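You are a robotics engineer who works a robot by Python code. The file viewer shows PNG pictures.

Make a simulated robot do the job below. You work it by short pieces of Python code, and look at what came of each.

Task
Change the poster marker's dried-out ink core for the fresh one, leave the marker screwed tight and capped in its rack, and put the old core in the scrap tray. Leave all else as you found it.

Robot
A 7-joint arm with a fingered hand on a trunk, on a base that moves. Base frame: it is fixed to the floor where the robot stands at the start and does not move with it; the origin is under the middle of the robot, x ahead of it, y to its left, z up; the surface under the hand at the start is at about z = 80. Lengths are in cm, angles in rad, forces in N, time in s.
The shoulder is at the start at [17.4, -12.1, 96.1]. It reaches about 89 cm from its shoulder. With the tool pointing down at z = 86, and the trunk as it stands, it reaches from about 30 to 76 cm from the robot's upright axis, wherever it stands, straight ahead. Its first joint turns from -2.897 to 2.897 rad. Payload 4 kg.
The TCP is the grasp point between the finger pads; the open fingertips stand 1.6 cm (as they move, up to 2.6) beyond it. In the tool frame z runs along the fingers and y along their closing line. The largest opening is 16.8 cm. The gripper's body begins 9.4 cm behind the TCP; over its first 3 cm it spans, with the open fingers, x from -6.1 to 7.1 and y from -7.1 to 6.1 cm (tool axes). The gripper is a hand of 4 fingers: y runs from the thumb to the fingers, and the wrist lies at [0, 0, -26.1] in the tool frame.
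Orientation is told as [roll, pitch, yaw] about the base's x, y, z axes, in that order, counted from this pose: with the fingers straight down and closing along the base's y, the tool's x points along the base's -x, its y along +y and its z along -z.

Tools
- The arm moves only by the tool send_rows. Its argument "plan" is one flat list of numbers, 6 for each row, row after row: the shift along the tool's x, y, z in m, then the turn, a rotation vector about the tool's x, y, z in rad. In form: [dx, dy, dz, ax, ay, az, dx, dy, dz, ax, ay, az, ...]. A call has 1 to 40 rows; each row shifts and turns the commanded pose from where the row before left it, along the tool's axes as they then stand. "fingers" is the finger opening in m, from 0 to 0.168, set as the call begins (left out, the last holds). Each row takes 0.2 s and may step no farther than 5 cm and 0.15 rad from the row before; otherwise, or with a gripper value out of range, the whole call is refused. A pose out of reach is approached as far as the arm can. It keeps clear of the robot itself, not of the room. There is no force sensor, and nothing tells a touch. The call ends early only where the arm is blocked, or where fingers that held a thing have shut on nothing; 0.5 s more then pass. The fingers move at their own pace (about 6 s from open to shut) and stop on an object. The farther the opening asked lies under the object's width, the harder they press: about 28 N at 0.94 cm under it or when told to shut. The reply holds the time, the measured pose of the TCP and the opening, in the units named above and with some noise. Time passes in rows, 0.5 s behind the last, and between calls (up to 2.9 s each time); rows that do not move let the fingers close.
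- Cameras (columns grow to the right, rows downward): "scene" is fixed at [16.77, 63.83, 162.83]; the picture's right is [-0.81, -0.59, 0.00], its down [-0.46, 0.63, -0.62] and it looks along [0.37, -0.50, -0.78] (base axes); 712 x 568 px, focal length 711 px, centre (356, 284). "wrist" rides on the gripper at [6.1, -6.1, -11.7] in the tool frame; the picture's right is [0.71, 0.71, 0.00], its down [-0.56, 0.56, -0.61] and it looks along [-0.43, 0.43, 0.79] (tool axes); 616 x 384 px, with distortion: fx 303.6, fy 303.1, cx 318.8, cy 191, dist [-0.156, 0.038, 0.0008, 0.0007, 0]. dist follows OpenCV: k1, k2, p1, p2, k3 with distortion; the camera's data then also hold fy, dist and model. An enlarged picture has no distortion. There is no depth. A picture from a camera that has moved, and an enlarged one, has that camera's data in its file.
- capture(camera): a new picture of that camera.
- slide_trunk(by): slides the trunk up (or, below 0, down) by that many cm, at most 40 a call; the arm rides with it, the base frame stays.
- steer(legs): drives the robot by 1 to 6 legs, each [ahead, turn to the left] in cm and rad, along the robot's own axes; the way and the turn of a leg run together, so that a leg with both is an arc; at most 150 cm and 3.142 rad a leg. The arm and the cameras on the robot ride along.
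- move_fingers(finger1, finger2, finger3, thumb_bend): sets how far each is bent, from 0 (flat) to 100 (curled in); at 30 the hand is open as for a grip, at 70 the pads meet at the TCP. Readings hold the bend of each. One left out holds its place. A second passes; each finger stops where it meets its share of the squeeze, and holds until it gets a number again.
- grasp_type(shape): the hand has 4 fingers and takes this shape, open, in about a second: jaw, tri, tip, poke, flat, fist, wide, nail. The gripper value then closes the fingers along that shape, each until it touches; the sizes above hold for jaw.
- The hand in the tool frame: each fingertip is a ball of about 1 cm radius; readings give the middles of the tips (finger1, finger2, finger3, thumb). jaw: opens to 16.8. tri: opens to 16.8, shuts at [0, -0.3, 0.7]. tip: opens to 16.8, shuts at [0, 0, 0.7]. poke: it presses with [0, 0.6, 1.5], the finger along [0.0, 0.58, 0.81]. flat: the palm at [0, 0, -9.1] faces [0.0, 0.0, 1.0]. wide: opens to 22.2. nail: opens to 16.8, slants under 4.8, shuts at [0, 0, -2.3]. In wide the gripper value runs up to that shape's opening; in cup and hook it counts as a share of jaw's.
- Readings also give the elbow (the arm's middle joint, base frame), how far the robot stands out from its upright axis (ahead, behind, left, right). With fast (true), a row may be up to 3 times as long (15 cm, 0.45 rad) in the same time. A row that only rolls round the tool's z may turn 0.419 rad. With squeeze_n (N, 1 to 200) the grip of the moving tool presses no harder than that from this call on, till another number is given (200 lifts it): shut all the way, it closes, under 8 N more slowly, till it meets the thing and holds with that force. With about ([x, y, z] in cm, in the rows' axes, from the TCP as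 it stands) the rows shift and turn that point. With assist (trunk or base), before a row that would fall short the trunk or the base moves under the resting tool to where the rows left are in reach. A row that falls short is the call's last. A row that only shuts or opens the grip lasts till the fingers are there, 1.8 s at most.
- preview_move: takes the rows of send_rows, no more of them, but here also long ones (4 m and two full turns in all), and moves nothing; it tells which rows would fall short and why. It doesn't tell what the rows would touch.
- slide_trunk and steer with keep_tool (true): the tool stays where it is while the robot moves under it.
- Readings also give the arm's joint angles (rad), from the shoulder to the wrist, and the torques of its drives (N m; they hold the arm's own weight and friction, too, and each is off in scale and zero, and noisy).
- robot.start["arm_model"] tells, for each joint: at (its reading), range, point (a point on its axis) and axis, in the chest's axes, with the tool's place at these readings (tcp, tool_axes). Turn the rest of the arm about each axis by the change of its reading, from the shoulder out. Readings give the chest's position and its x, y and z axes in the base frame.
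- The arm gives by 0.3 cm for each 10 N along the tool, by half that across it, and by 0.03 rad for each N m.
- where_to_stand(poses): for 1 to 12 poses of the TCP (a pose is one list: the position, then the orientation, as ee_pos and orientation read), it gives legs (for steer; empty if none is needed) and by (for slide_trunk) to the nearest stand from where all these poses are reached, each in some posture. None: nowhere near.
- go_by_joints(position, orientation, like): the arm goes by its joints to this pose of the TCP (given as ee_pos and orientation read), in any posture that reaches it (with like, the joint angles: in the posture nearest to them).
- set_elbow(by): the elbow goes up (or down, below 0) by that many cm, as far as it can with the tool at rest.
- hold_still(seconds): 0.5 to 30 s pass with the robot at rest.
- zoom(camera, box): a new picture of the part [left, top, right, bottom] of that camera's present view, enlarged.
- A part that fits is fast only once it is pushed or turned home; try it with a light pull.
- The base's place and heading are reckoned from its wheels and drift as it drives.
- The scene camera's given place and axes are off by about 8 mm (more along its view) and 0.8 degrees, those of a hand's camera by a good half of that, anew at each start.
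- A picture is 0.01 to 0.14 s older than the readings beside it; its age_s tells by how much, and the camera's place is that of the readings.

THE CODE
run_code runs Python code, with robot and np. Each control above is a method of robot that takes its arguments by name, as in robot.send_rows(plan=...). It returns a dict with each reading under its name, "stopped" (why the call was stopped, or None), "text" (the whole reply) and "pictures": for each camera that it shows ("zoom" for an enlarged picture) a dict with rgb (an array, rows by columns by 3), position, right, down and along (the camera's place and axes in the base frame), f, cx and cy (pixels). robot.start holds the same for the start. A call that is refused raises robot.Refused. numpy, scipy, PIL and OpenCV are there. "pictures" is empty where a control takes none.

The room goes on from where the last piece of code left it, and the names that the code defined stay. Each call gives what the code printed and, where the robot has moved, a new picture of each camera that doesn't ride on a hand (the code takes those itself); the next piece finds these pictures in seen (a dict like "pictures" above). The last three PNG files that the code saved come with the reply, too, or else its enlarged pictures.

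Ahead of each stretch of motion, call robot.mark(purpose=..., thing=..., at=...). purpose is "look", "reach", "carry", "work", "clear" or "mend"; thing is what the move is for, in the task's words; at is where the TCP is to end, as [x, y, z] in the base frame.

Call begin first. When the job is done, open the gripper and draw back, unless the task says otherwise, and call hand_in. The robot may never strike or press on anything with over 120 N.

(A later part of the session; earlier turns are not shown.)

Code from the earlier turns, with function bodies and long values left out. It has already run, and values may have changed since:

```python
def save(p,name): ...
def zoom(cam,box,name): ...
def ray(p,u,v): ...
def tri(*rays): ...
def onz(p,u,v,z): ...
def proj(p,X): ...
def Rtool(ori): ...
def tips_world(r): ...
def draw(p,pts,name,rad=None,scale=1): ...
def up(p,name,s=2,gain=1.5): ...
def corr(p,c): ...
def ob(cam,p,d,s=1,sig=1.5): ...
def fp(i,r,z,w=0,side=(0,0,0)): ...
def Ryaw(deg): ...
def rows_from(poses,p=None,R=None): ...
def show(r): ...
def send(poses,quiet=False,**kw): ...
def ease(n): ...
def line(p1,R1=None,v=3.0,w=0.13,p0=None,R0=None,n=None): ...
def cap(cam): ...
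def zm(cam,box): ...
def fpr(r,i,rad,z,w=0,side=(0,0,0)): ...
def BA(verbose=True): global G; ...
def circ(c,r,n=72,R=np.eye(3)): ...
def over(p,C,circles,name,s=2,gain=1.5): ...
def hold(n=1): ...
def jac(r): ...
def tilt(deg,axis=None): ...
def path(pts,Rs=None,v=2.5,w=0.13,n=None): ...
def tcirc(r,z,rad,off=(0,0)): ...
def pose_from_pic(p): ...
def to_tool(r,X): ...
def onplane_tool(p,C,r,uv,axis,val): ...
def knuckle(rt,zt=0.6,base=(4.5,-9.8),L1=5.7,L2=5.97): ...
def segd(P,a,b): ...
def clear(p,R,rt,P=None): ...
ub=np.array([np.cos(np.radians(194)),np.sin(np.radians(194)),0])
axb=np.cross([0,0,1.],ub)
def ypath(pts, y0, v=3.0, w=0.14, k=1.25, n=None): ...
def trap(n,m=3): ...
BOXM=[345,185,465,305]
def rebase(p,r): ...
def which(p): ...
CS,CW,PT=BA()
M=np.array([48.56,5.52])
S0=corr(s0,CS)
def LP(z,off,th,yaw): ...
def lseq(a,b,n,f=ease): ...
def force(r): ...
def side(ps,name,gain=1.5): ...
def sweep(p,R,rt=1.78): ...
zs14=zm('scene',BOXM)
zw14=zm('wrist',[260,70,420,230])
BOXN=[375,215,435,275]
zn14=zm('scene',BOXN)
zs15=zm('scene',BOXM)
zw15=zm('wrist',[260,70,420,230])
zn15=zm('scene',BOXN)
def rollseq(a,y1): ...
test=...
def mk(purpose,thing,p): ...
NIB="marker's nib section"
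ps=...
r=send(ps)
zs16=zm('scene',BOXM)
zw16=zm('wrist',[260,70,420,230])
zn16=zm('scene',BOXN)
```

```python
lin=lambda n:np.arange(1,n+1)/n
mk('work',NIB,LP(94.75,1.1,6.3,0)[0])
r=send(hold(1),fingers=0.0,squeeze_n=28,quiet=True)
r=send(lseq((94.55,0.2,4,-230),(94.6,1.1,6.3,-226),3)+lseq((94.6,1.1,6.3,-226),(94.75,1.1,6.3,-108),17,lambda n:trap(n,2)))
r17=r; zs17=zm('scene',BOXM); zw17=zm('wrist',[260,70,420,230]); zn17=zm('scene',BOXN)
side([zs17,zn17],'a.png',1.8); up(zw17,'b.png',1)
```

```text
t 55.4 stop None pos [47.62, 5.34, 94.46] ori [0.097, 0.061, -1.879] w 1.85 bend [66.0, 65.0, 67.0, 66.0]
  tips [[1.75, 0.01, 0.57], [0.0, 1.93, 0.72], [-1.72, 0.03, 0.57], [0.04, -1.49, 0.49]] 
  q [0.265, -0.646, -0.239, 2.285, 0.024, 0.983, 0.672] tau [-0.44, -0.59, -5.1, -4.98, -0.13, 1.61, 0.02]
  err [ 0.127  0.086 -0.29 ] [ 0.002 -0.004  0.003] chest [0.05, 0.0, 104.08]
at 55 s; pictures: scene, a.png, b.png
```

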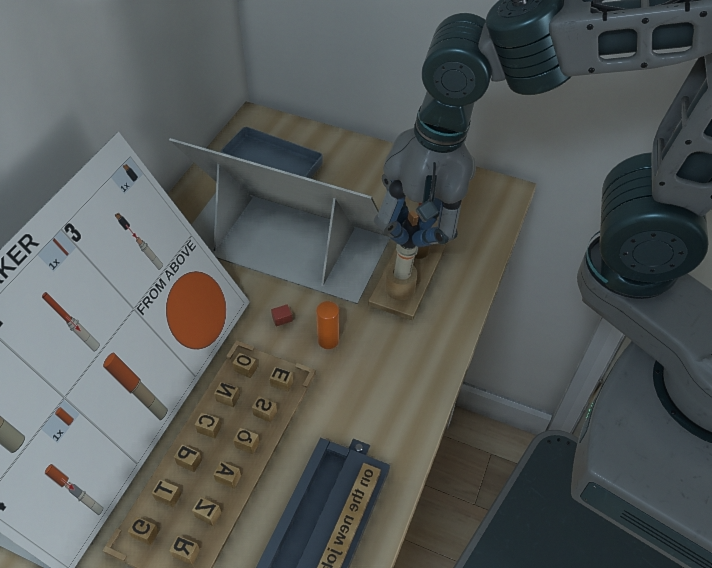

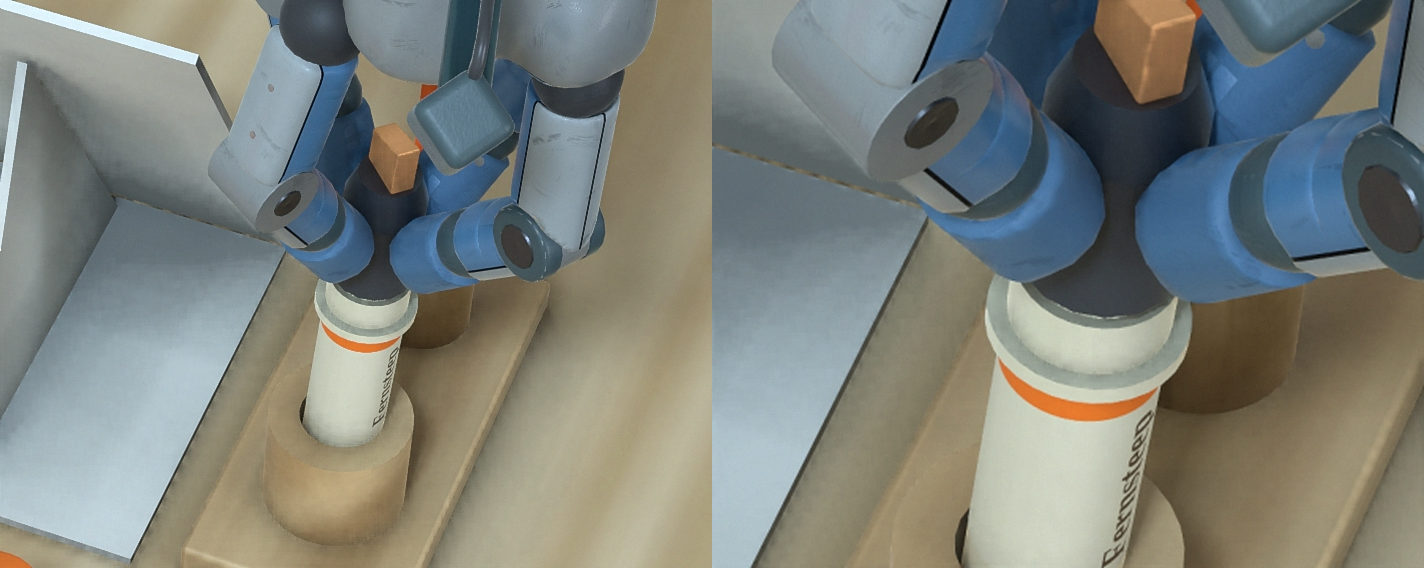

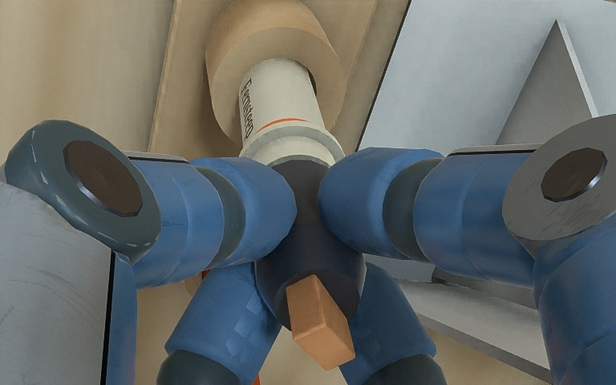

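```python
GO=np.zeros(3)
def LP(z,off,th,yaw,g=1.0):
    R=tilt(th,axb)@Ryaw(yaw);return (np.array([*M,z])+ub*off-g*(R@GO),R)
GO=np.array([0,0.2,0])
mk('work',NIB,LP(94.95,1.05,6.3,72)[0])
r=send(lseq((94.75,0.92,6.3,-108),(94.95,1.05,6.3,72),25,trap))
r18=r; zs18=zm('scene',BOXM); zw18=zm('wrist',[260,70,420,230]); zn18=zm('scene',BOXN)
side([zs18,zn18],'a.png',1.8); up(zw18,'b.png',1)
```

```text
t 61.0 stop None pos [48.01, 5.33, 94.85] ori [-0.099, -0.061, 1.259] w 1.85 bend [67.0, 66.0, 66.0, 66.0]
  tips [[1.84, -0.02, 0.56], [0.0, 1.94, 0.61], [-1.78, -0.04, 0.62], [0.07, -1.68, 0.67]] 
  q [0.545, -1.049, -0.101, 2.143, 0.054, 0.986, -2.37] tau [0.13, -0.41, -7.31, -5.29, -0.17, 1.46, 0.04]
  err [ 0.28   0.126 -0.119] [ 0.001 -0.006 -0.001] chest [0.04, 0.0, 104.08]
at 61 s; pictures: scene, a.png, b.png
```

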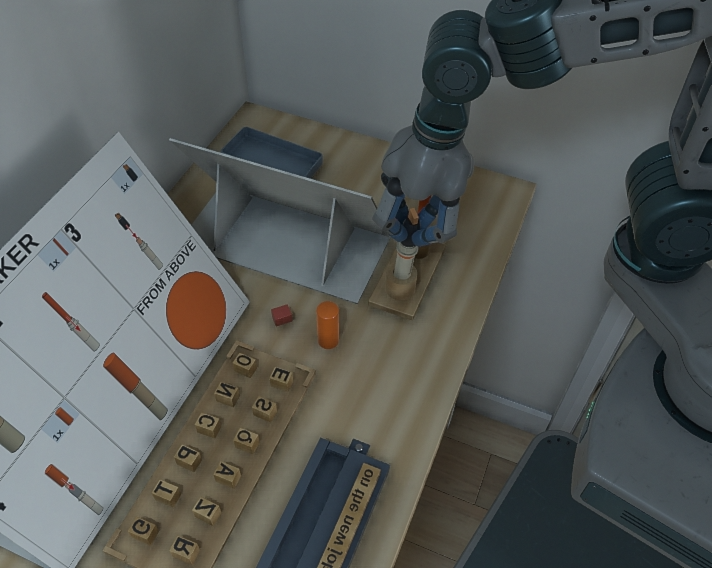

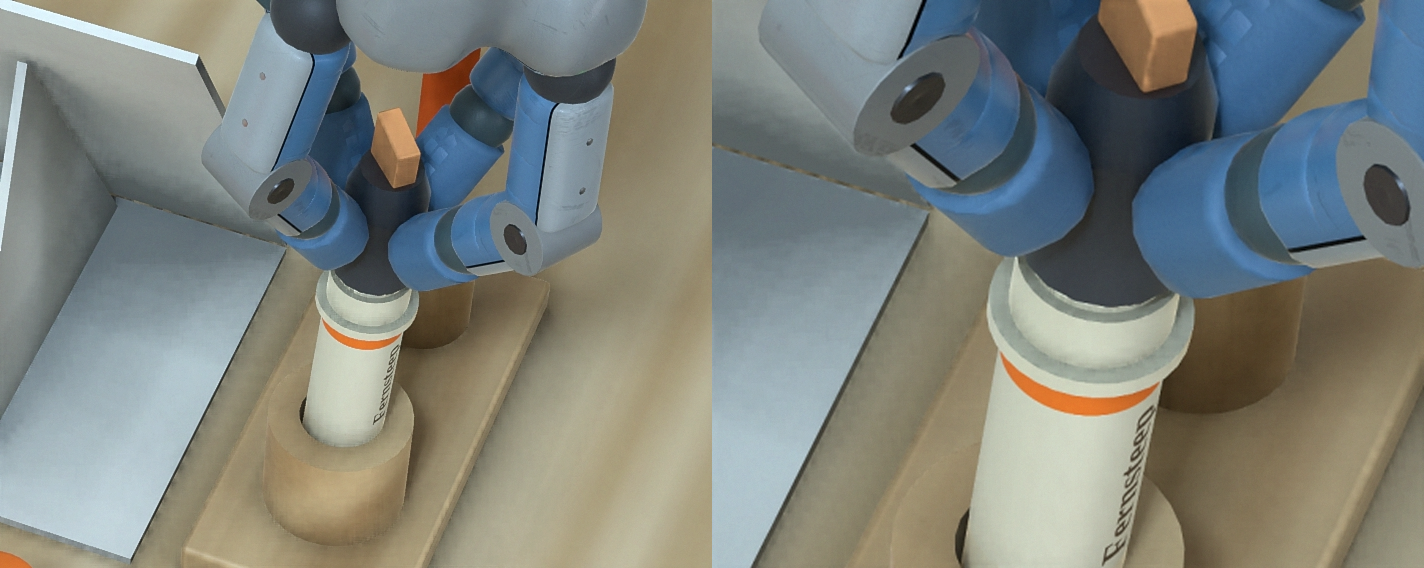

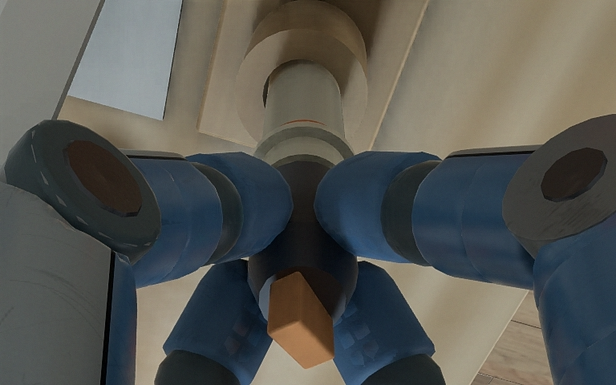

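```python
GO=np.array([0,0.15,0])
mk('work',NIB,LP(95.3,0.2,3,65)[0])
r=send(lseq((94.95,1.05,6.3,72),(95.3,0.2,3,72),3))
r19=r; zs19=zm('scene',BOXM); zn19=zm('scene',BOXN)
side([zn16,zn19],'a.png',1.8)
```

```text
t 62.1 stop None pos [48.35, 5.4, 95.3] ori [-0.047, -0.029, 1.257] w 1.85 bend [66.0, 66.0, 67.0, 66.0]
  tips [[1.84, -0.02, 0.56], [0.0, 1.94, 0.61], [-1.74, 0.0, 0.58], [0.07, -1.61, 0.52]] 
  q [0.527, -1.002, -0.042, 2.061, 0.028, 1.066, -2.377] tau [-0.37, -0.51, -8.04, -6.73, 0.12, -0.24, 0.02]
  err [-0.158 -0.025 -0.007] [ 0.    -0.003 -0.   ] chest [0.01, -0.09, 104.11]
at 62 s; pictures: scene, a.png
```

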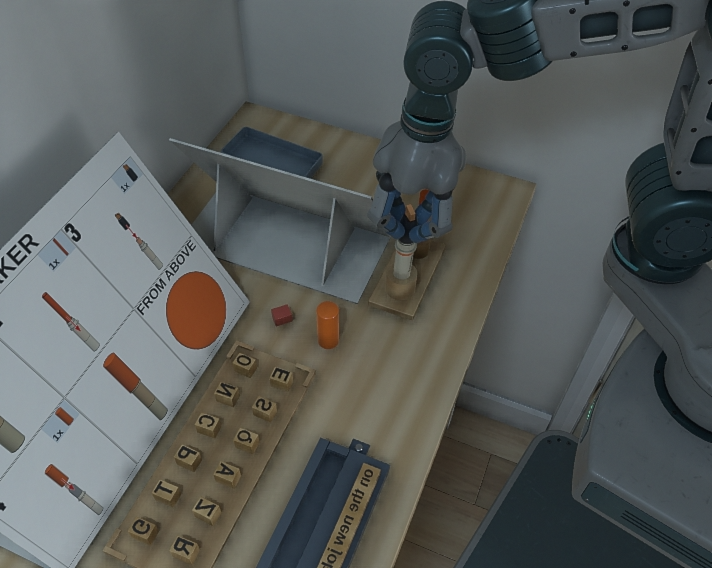

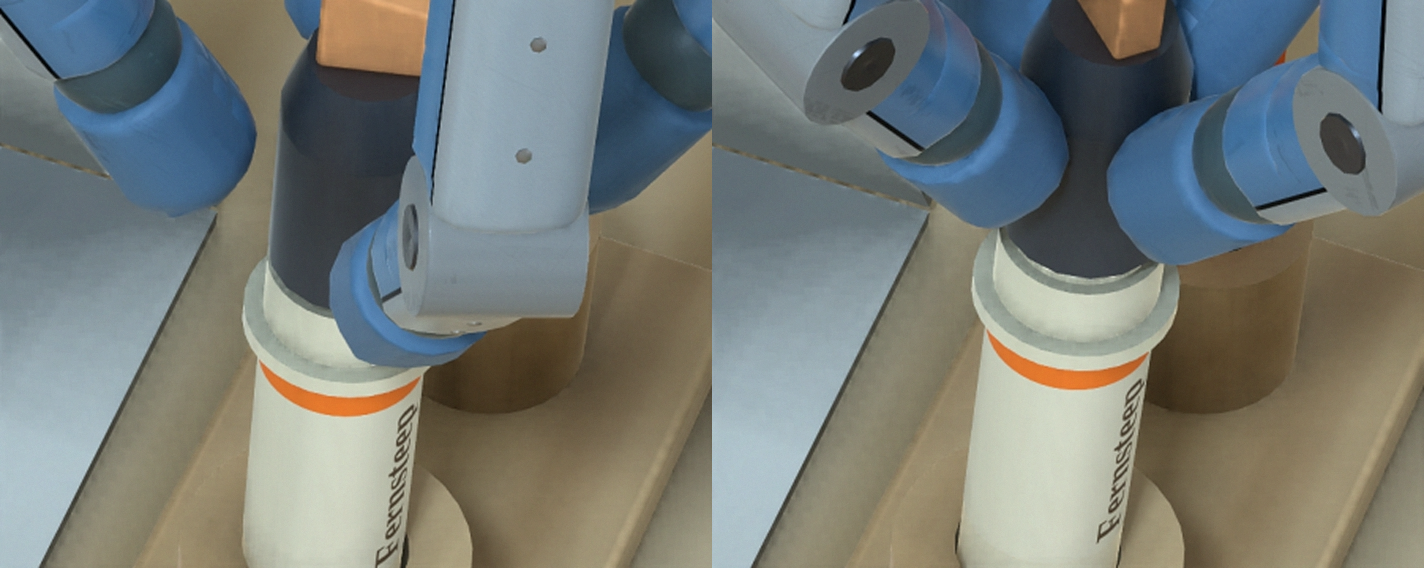

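```python
def regrip(cur,z1,y1,zup=97.3):
    global GO
    s=np.sign(y1-cur[3])
    send(hold(1),fingers=0.036,quiet=True)
    GO=np.zeros(3)
    ya=cur[3]+14*s;yb=y1-14*s
    ps=lseq(cur,(zup,0.25,4,ya),3)+rollseq((zup,0.25,4,ya),yb)+lseq((zup,0.25,4,yb),(z1,0.05,4,y1),3)
    assert min(clear(p,R,2.75) for p,R in ps)>0.3
    r=send(ps,quiet=True); assert not r['stopped']
    r=send(hold(1),fingers=0.0,squeeze_n=28)
    t=np.array(r['fingertips']);GO=np.array([(t[0,0]+t[2,0])/2,(t[1,1]+t[3,1])/2,0]);print('GO',GO)
    return r
def look(tag=None):
    return zm('scene',BOXM),zm('wrist',[260,70,420,230]),zm('scene',BOXN)
mk('work',NIB,LP(94.9,1.05,6.3,72)[0])
send(lseq((95.3,0.2,3,72),(94.75,0.2,3,72),2),quiet=True)
regrip((94.75,0.1,3,72),94.72,-230)
r=send(lseq((94.72,0.05,4,-230),(94.8,1.0,6,-226),3)+lseq((94.8,1.0,6,-226),(95.0,1.0,6,-18),28,lambda n:trap(n,2)))
zs20,zw20,zn20=look(); side([zs20,zn20],'a.png',1.8); up(zw20,'b.png',1)
```

```text
t 70.3 stop None pos [48.38, 5.49, 94.73] ori [-0.062, 0.03, 2.266] w 2.0 bend [65.0, 65.0, 68.0, 66.0]
  tips [[1.97, -0.03, 0.64], [-0.07, 1.98, 0.61], [-1.58, -0.02, 0.47], [-0.02, -1.56, 0.55]] 
  q [-0.058, -0.113, -0.243, 2.278, -0.005, 1.038, 2.621] tau [-0.92, -0.12, -5.09, -7.3, -0.01, -0.2, 0.03]
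  err [-0.131 -0.018  0.01 ] [-0.     0.001 -0.002] chest [-0.04, 0.08, 103.99]
GO [0.195 0.21  0.   ]
t 77.0 stop None pos [47.85, 5.22, 94.87] ori [0.062, -0.088, -0.32] w 2.0 bend [66.0, 65.0, 67.0, 66.0]
  tips [[2.0, 0.04, 0.65], [-0.01, 1.84, 0.54], [-1.59, -0.03, 0.6], [0.04, -1.63, 0.53]] 
  q [0.403, -0.834, -0.176, 2.21, 0.026, 1.002, -0.846] tau [0.32, -0.65, -5.85, -4.57, 0.04, 1.31, 0.07]
  err [ 0.14   0.202 -0.136] [ 0.006 -0.001 -0.003] chest [0.19, 0.02, 104.03]
at 77 s; pictures: scene, a.png, b.png
```

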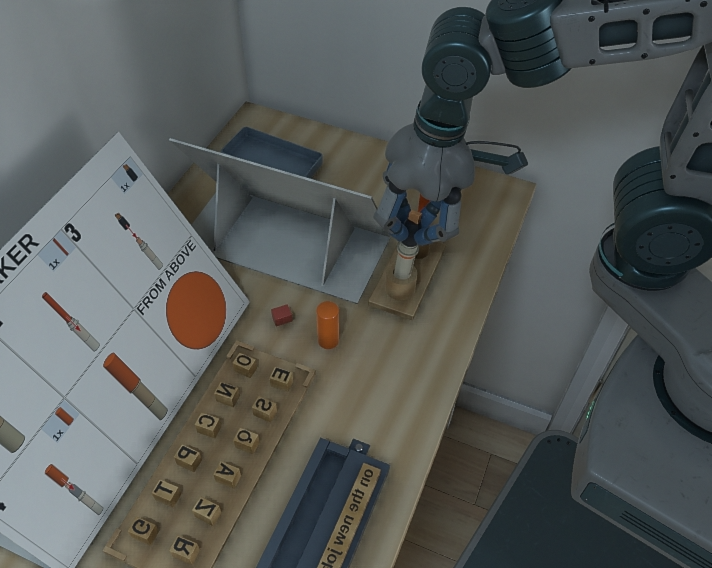

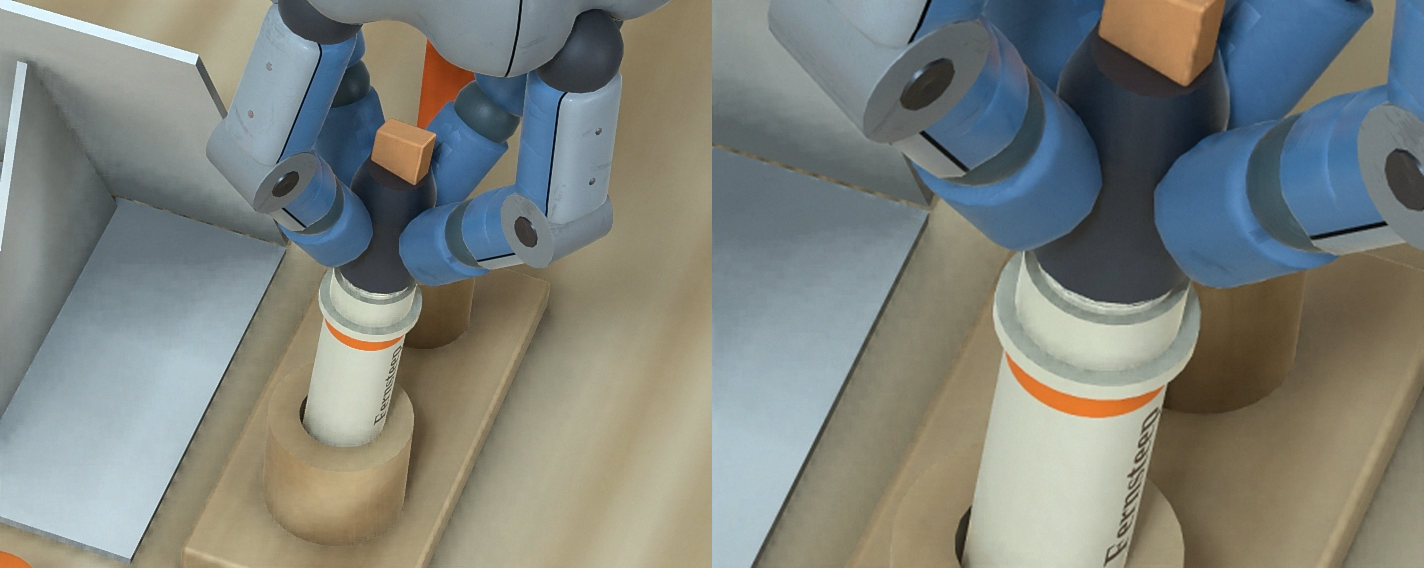

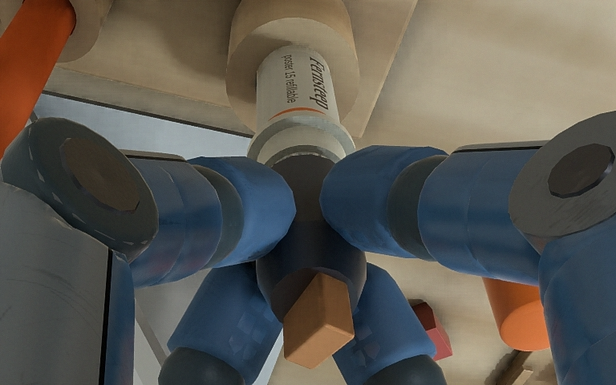

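```python
r=send(lseq((95.0,1.0,6,-18),(95.15,0.95,6,72),14,lambda n:trap(n,2)))
zs21,zw21,zn21=look(); side([zs21,zn21],'a.png',1.8); up(zw21,'b.png',1)
up(zm('scene',[50,300,105,355]),'c.png',1,1.4)
```

```text
t 80.4 stop None pos [47.97, 5.27, 95.04] ori [-0.091, -0.057, 1.26] w 1.98 bend [66.0, 66.0, 67.0, 66.0]
  tips [[2.0, 0.04, 0.65], [-0.01, 1.84, 0.54], [-1.59, -0.03, 0.6], [-0.06, -1.63, 0.59]] 
  q [0.524, -1.019, -0.108, 2.138, 0.051, 1.009, -2.377] tau [0.52, -0.42, -8.29, -7.02, -0.09, 0.8, 0.03]
  err [ 0.073 -0.14  -0.139] [ 0.001 -0.002  0.001] chest [0.2, 0.03, 104.03]
at 80 s; pictures: scene, a.png, b.png, c.png
```

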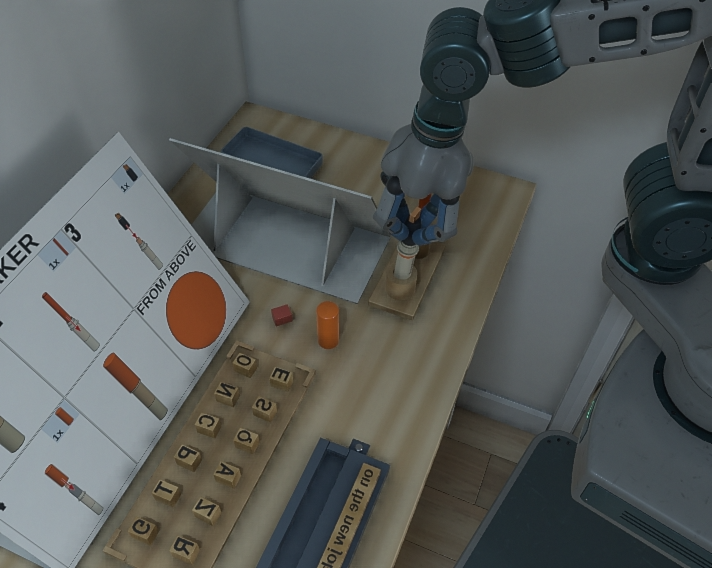

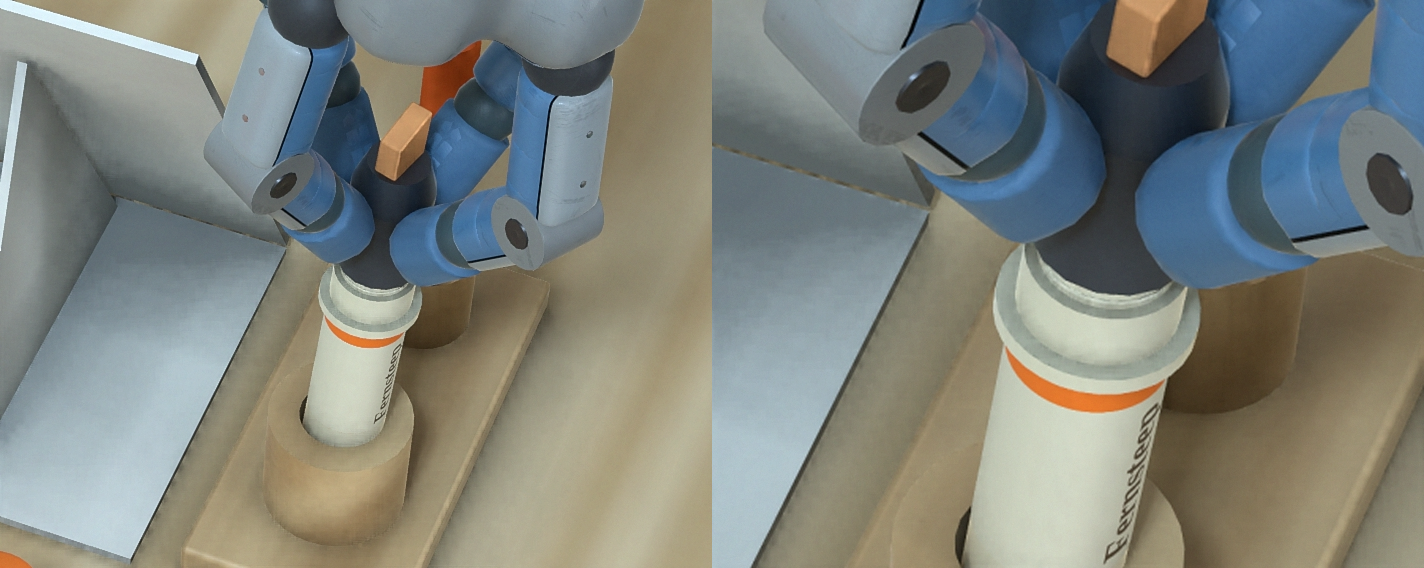

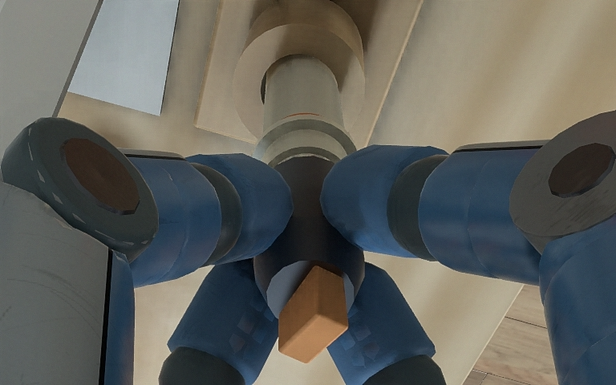

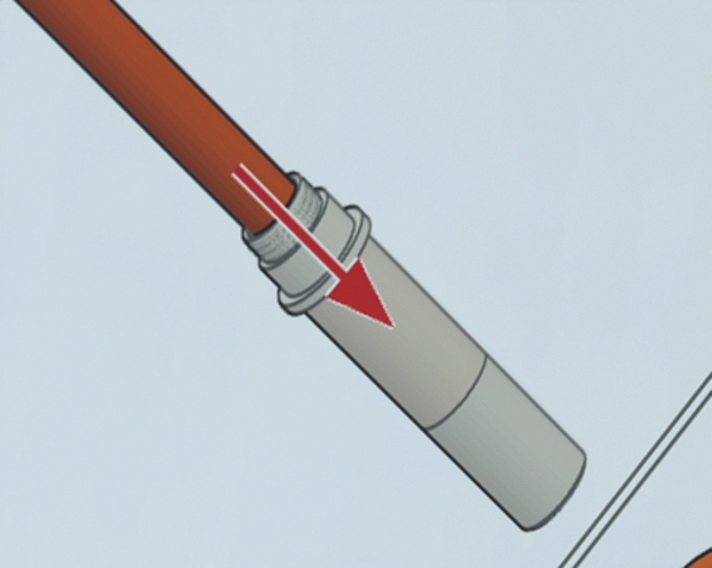

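```python
print(sweep(*LP(94.95,0.6,5.5,0,g=0)))
mk('work',NIB,LP(95.25,0.9,5.5,-18)[0])
send(lseq((95.15,0.95,6,72),(94.92,0.1,4,72),3),quiet=True)
regrip((94.92,0.0,4,72),94.92,-230)
r=send(lseq((94.92,0.05,4,-230),(95.0,0.9,5.5,-226),3)+lseq((95.0,0.9,5.5,-226),(95.25,0.9,5.5,-18),28,lambda n:trap(n,2)))
zs22,zw22,zn22=look(); side([zs22,zn22],'a.png',1.8); up(zw22,'b.png',1)
```

```text
0.41263787648807004
t 88.5 stop None pos [48.45, 5.6, 94.88] ori [-0.059, 0.032, 2.272] w 2.21 bend [67.0, 67.0, 66.0, 65.0]
  tips [[1.75, -0.02, 0.58], [-0.07, 1.7, 0.54], [-1.81, -0.14, 0.57], [-0.01, -1.75, 0.49]] 
  q [-0.061, -0.106, -0.239, 2.269, -0.003, 1.045, 2.609] tau [-1.06, -0.47, -5.31, -7.94, 0.05, -0.34, -0.02]
  err [-0.061  0.092 -0.04 ] [-0.004  0.002  0.004] chest [-0.09, 0.03, 104.0]
GO [-0.03  -0.025  0.   ]
t 95.1 stop None pos [47.66, 5.33, 95.33] ori [0.055, -0.083, -0.313] w 2.2 bend [67.0, 67.0, 66.0, 65.0]
  tips [[1.72, -0.04, 0.48], [-0.07, 1.7, 0.54], [-1.81, 0.0, 0.63], [-0.01, -1.75, 0.49]] 
  q [0.394, -0.833, -0.176, 2.199, 0.031, 1.021, -0.848] tau [-0.58, -0.58, -5.68, -6.23, -0.01, 0.77, 0.04]
  err [-0.006 -0.005  0.081] [ 0.003 -0.003  0.004] chest [-0.07, 0.03, 104.0]
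at 95 s; pictures: scene, a.png, b.png
```

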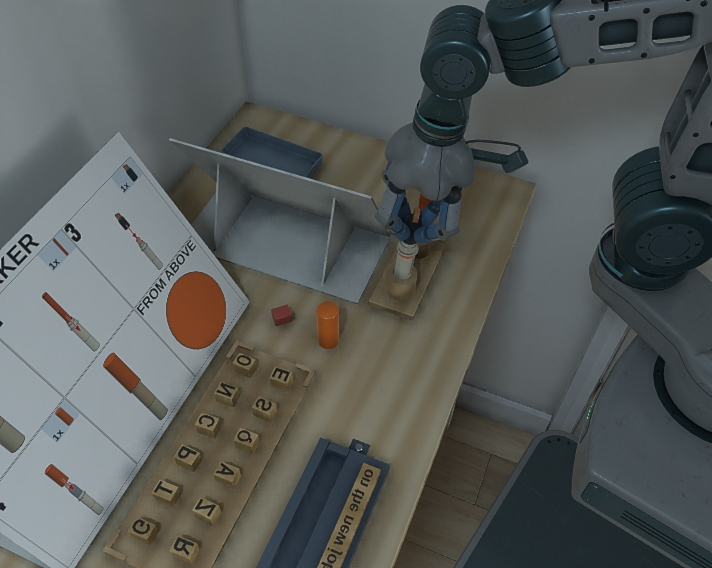

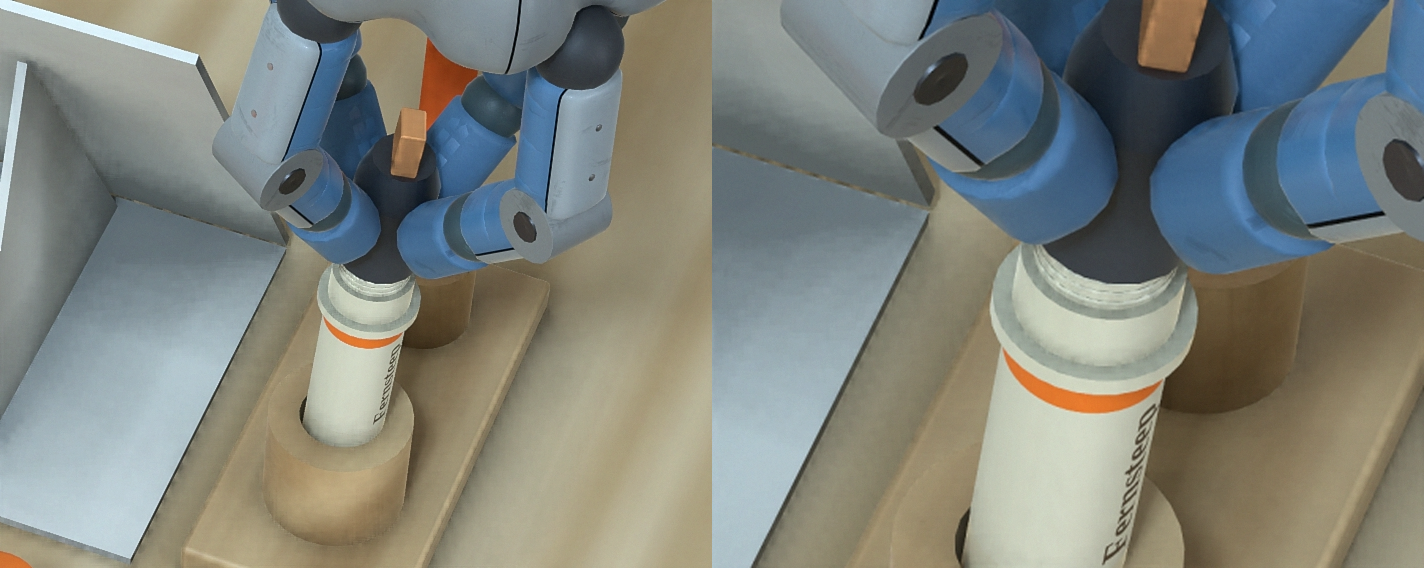

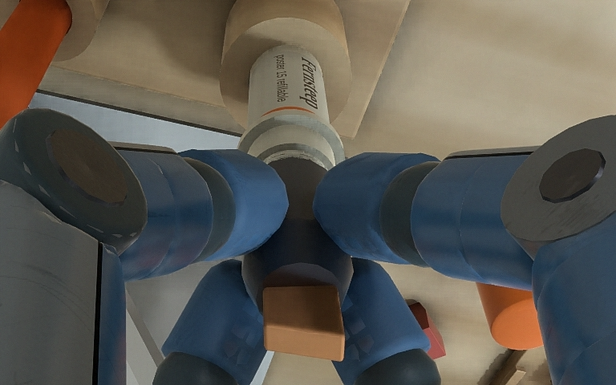

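```python
mk('carry',NIB,LP(95.9,0,0,-18)[0])
r=send(lseq((95.25,0.9,5.5,-18),(95.35,0.1,1,-18),3)+lseq((95.35,0.1,1,-18),(96.0,0,0,-20),2))
r23=r; zs23,zw23,zn23=look(); side([zs23,zn23],'a.png',1.8); up(zw23,'b.png',1)
```

```text
t 96.3 stop None pos [48.46, 5.45, 95.93] ori [0.001, 0.0, -0.341] w 2.22 bend [67.0, 67.0, 66.0, 65.0]
  tips [[1.72, -0.04, 0.48], [-0.07, 1.7, 0.54], [-1.89, 0.06, 0.42], [-0.01, -1.75, 0.49]] 
  q [0.368, -0.768, -0.075, 2.066, -0.005, 1.148, -0.826] tau [-0.57, 0.12, -6.9, -7.26, -0.04, 0.09, 0.01]
  err [-0.08  -0.104 -0.07 ] [ 0.001 -0.     0.008] chest [-0.09, 0.03, 104.0]
at 96 s; pictures: scene, a.png, b.png
```

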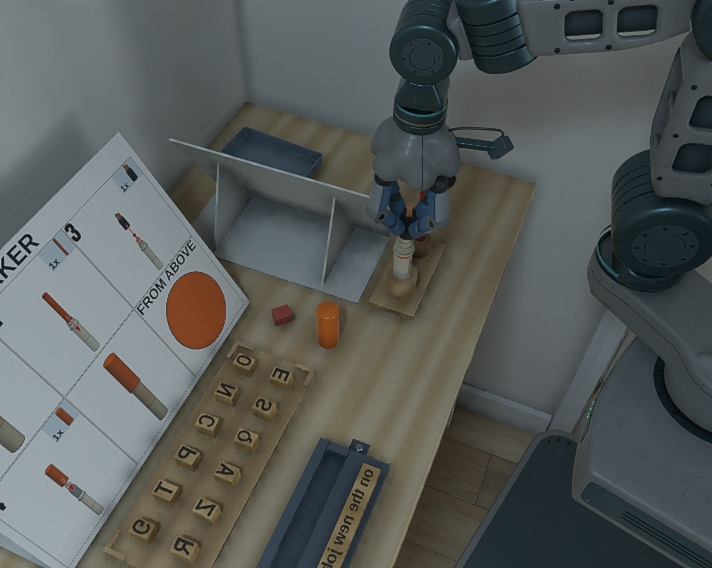

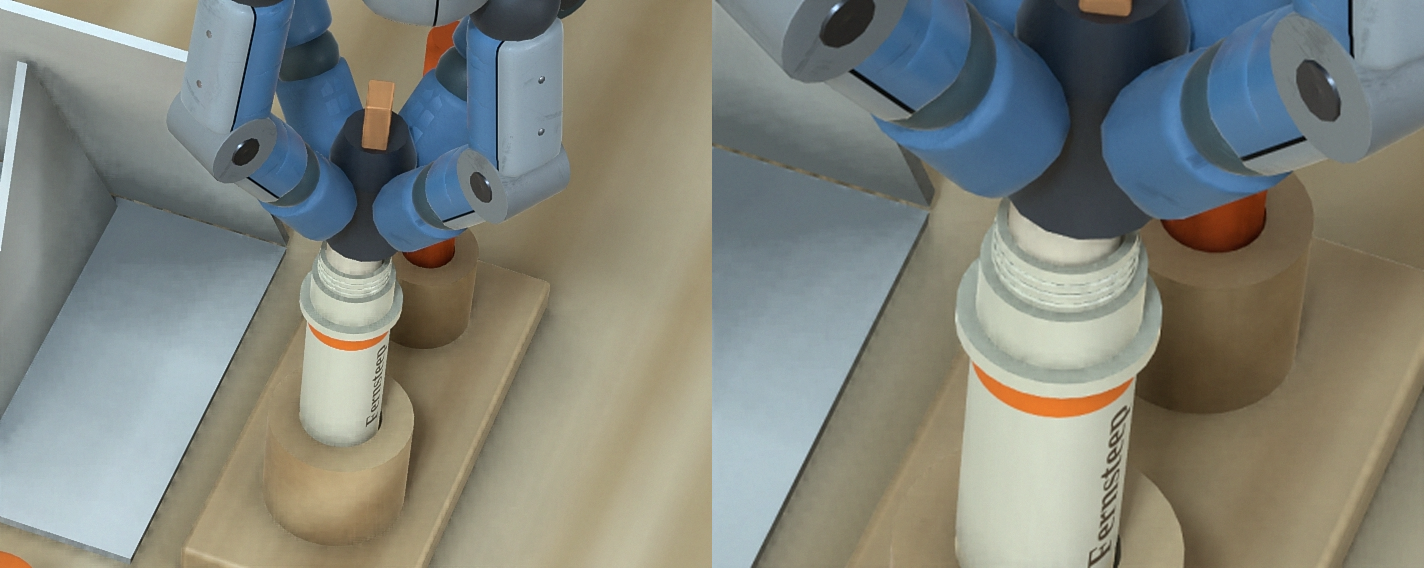

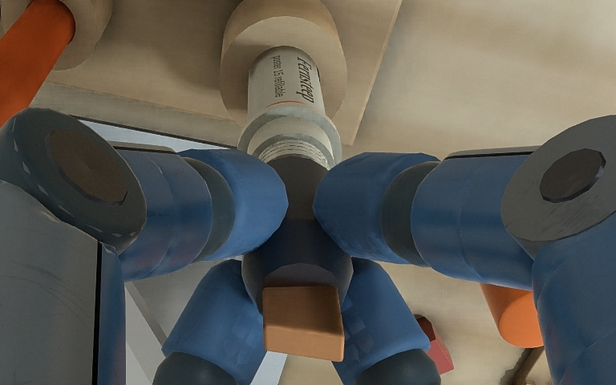

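```python
def nibm(r,zb=3.2,off=(0,0)): return [tcirc(r,zb,1.18,off),tcirc(r,zb-3.0,1.18,off),tcirc(r,zb-4.1,0.85,off)]
over(zs23,CS,nibm(r23)+[circ([*M,90.2],1.5),circ([*M,92],1.03)],'a.png',2,2); over(rebase(zw23,r23),CW,nibm(r23)+[circ([*M,90.2],1.5)],'b.png',2,2.2)
```

```text
at 96 s; pictures: a.png, b.png
```

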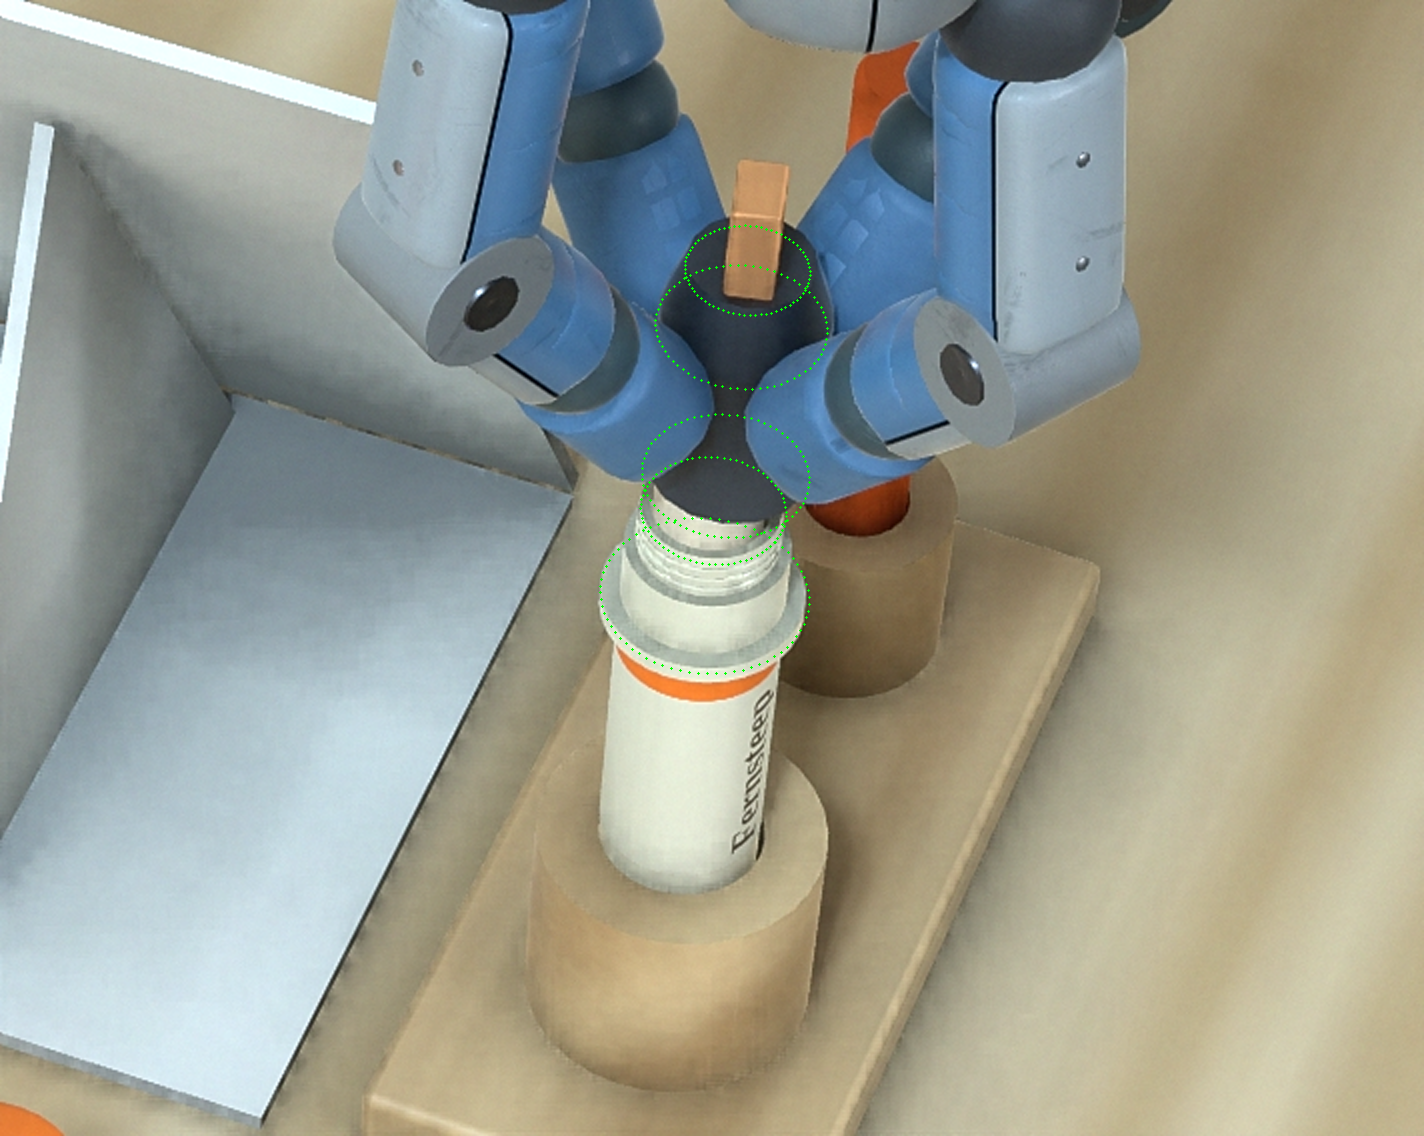

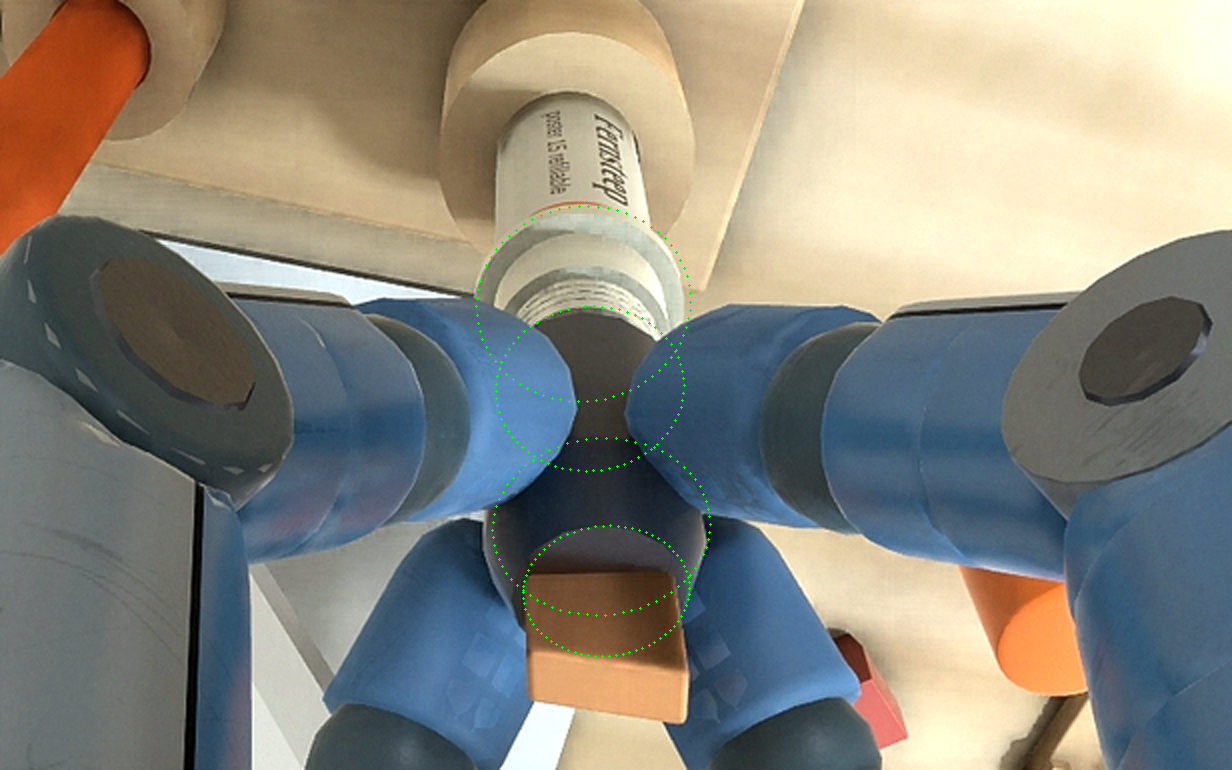

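```python
NIBXY=np.array([42.8,16.2])
mk('carry',NIB,[*NIBXY,83.1])
ps=ypath([[*M,98.6,-22],[47.2,8,100,-26],[43.6,14.8,95,-31],[*NIBXY,89,-33],[*NIBXY,83.7,-33]],-20,v=2.2)
ps+=line([*NIBXY,83.15],p0=ps[-1][0],R0=ps[-1][1],n=2)
print(len(ps),min(clear(p,R,1.8) for p,R in ps))
r=send(ps); r24=r
uvn=proj(S0,[*NIBXY,83]);BOXNIB=[uvn[0]-40,uvn[1]-35,uvn[0]+40,uvn[1]+30]
zs24=zm('scene',BOXNIB); zw24=zm('wrist',[295,105,375,165]); zm24=zm('scene',[365,185,455,275])
side([zs24,zm24],'a.png',1.6); up(zw24,'b.png',1,2)
over(zm24,CS,[circ([*M,90.2],1.5),circ([*M,92],1.03),circ([*M,94],0.75),circ(PT['core'],0.75)],'c.png',2,1.6)
```

```text
17 1.8088888641346477
t 99.9 stop None pos [42.83, 16.11, 83.17] ori [-0.002, 0.004, -0.568] w 2.18 bend [67.0, 67.0, 66.0, 65.0]
  tips [[1.72, -0.04, 0.48], [-0.07, 1.7, 0.54], [-1.89, 0.06, 0.42], [-0.01, -1.75, 0.49]] 
  q [0.101, -0.817, 0.117, 2.367, -0.003, 0.66, -0.283] tau [-0.01, -0.32, -8.19, -4.53, 0.05, 0.0, 0.05]
  err [ 0.03 -0.09  0.02] [0.    0.004 0.008] chest [-0.08, 0.03, 104.0]
at 100 s; pictures: scene, a.png, b.png, c.png
```

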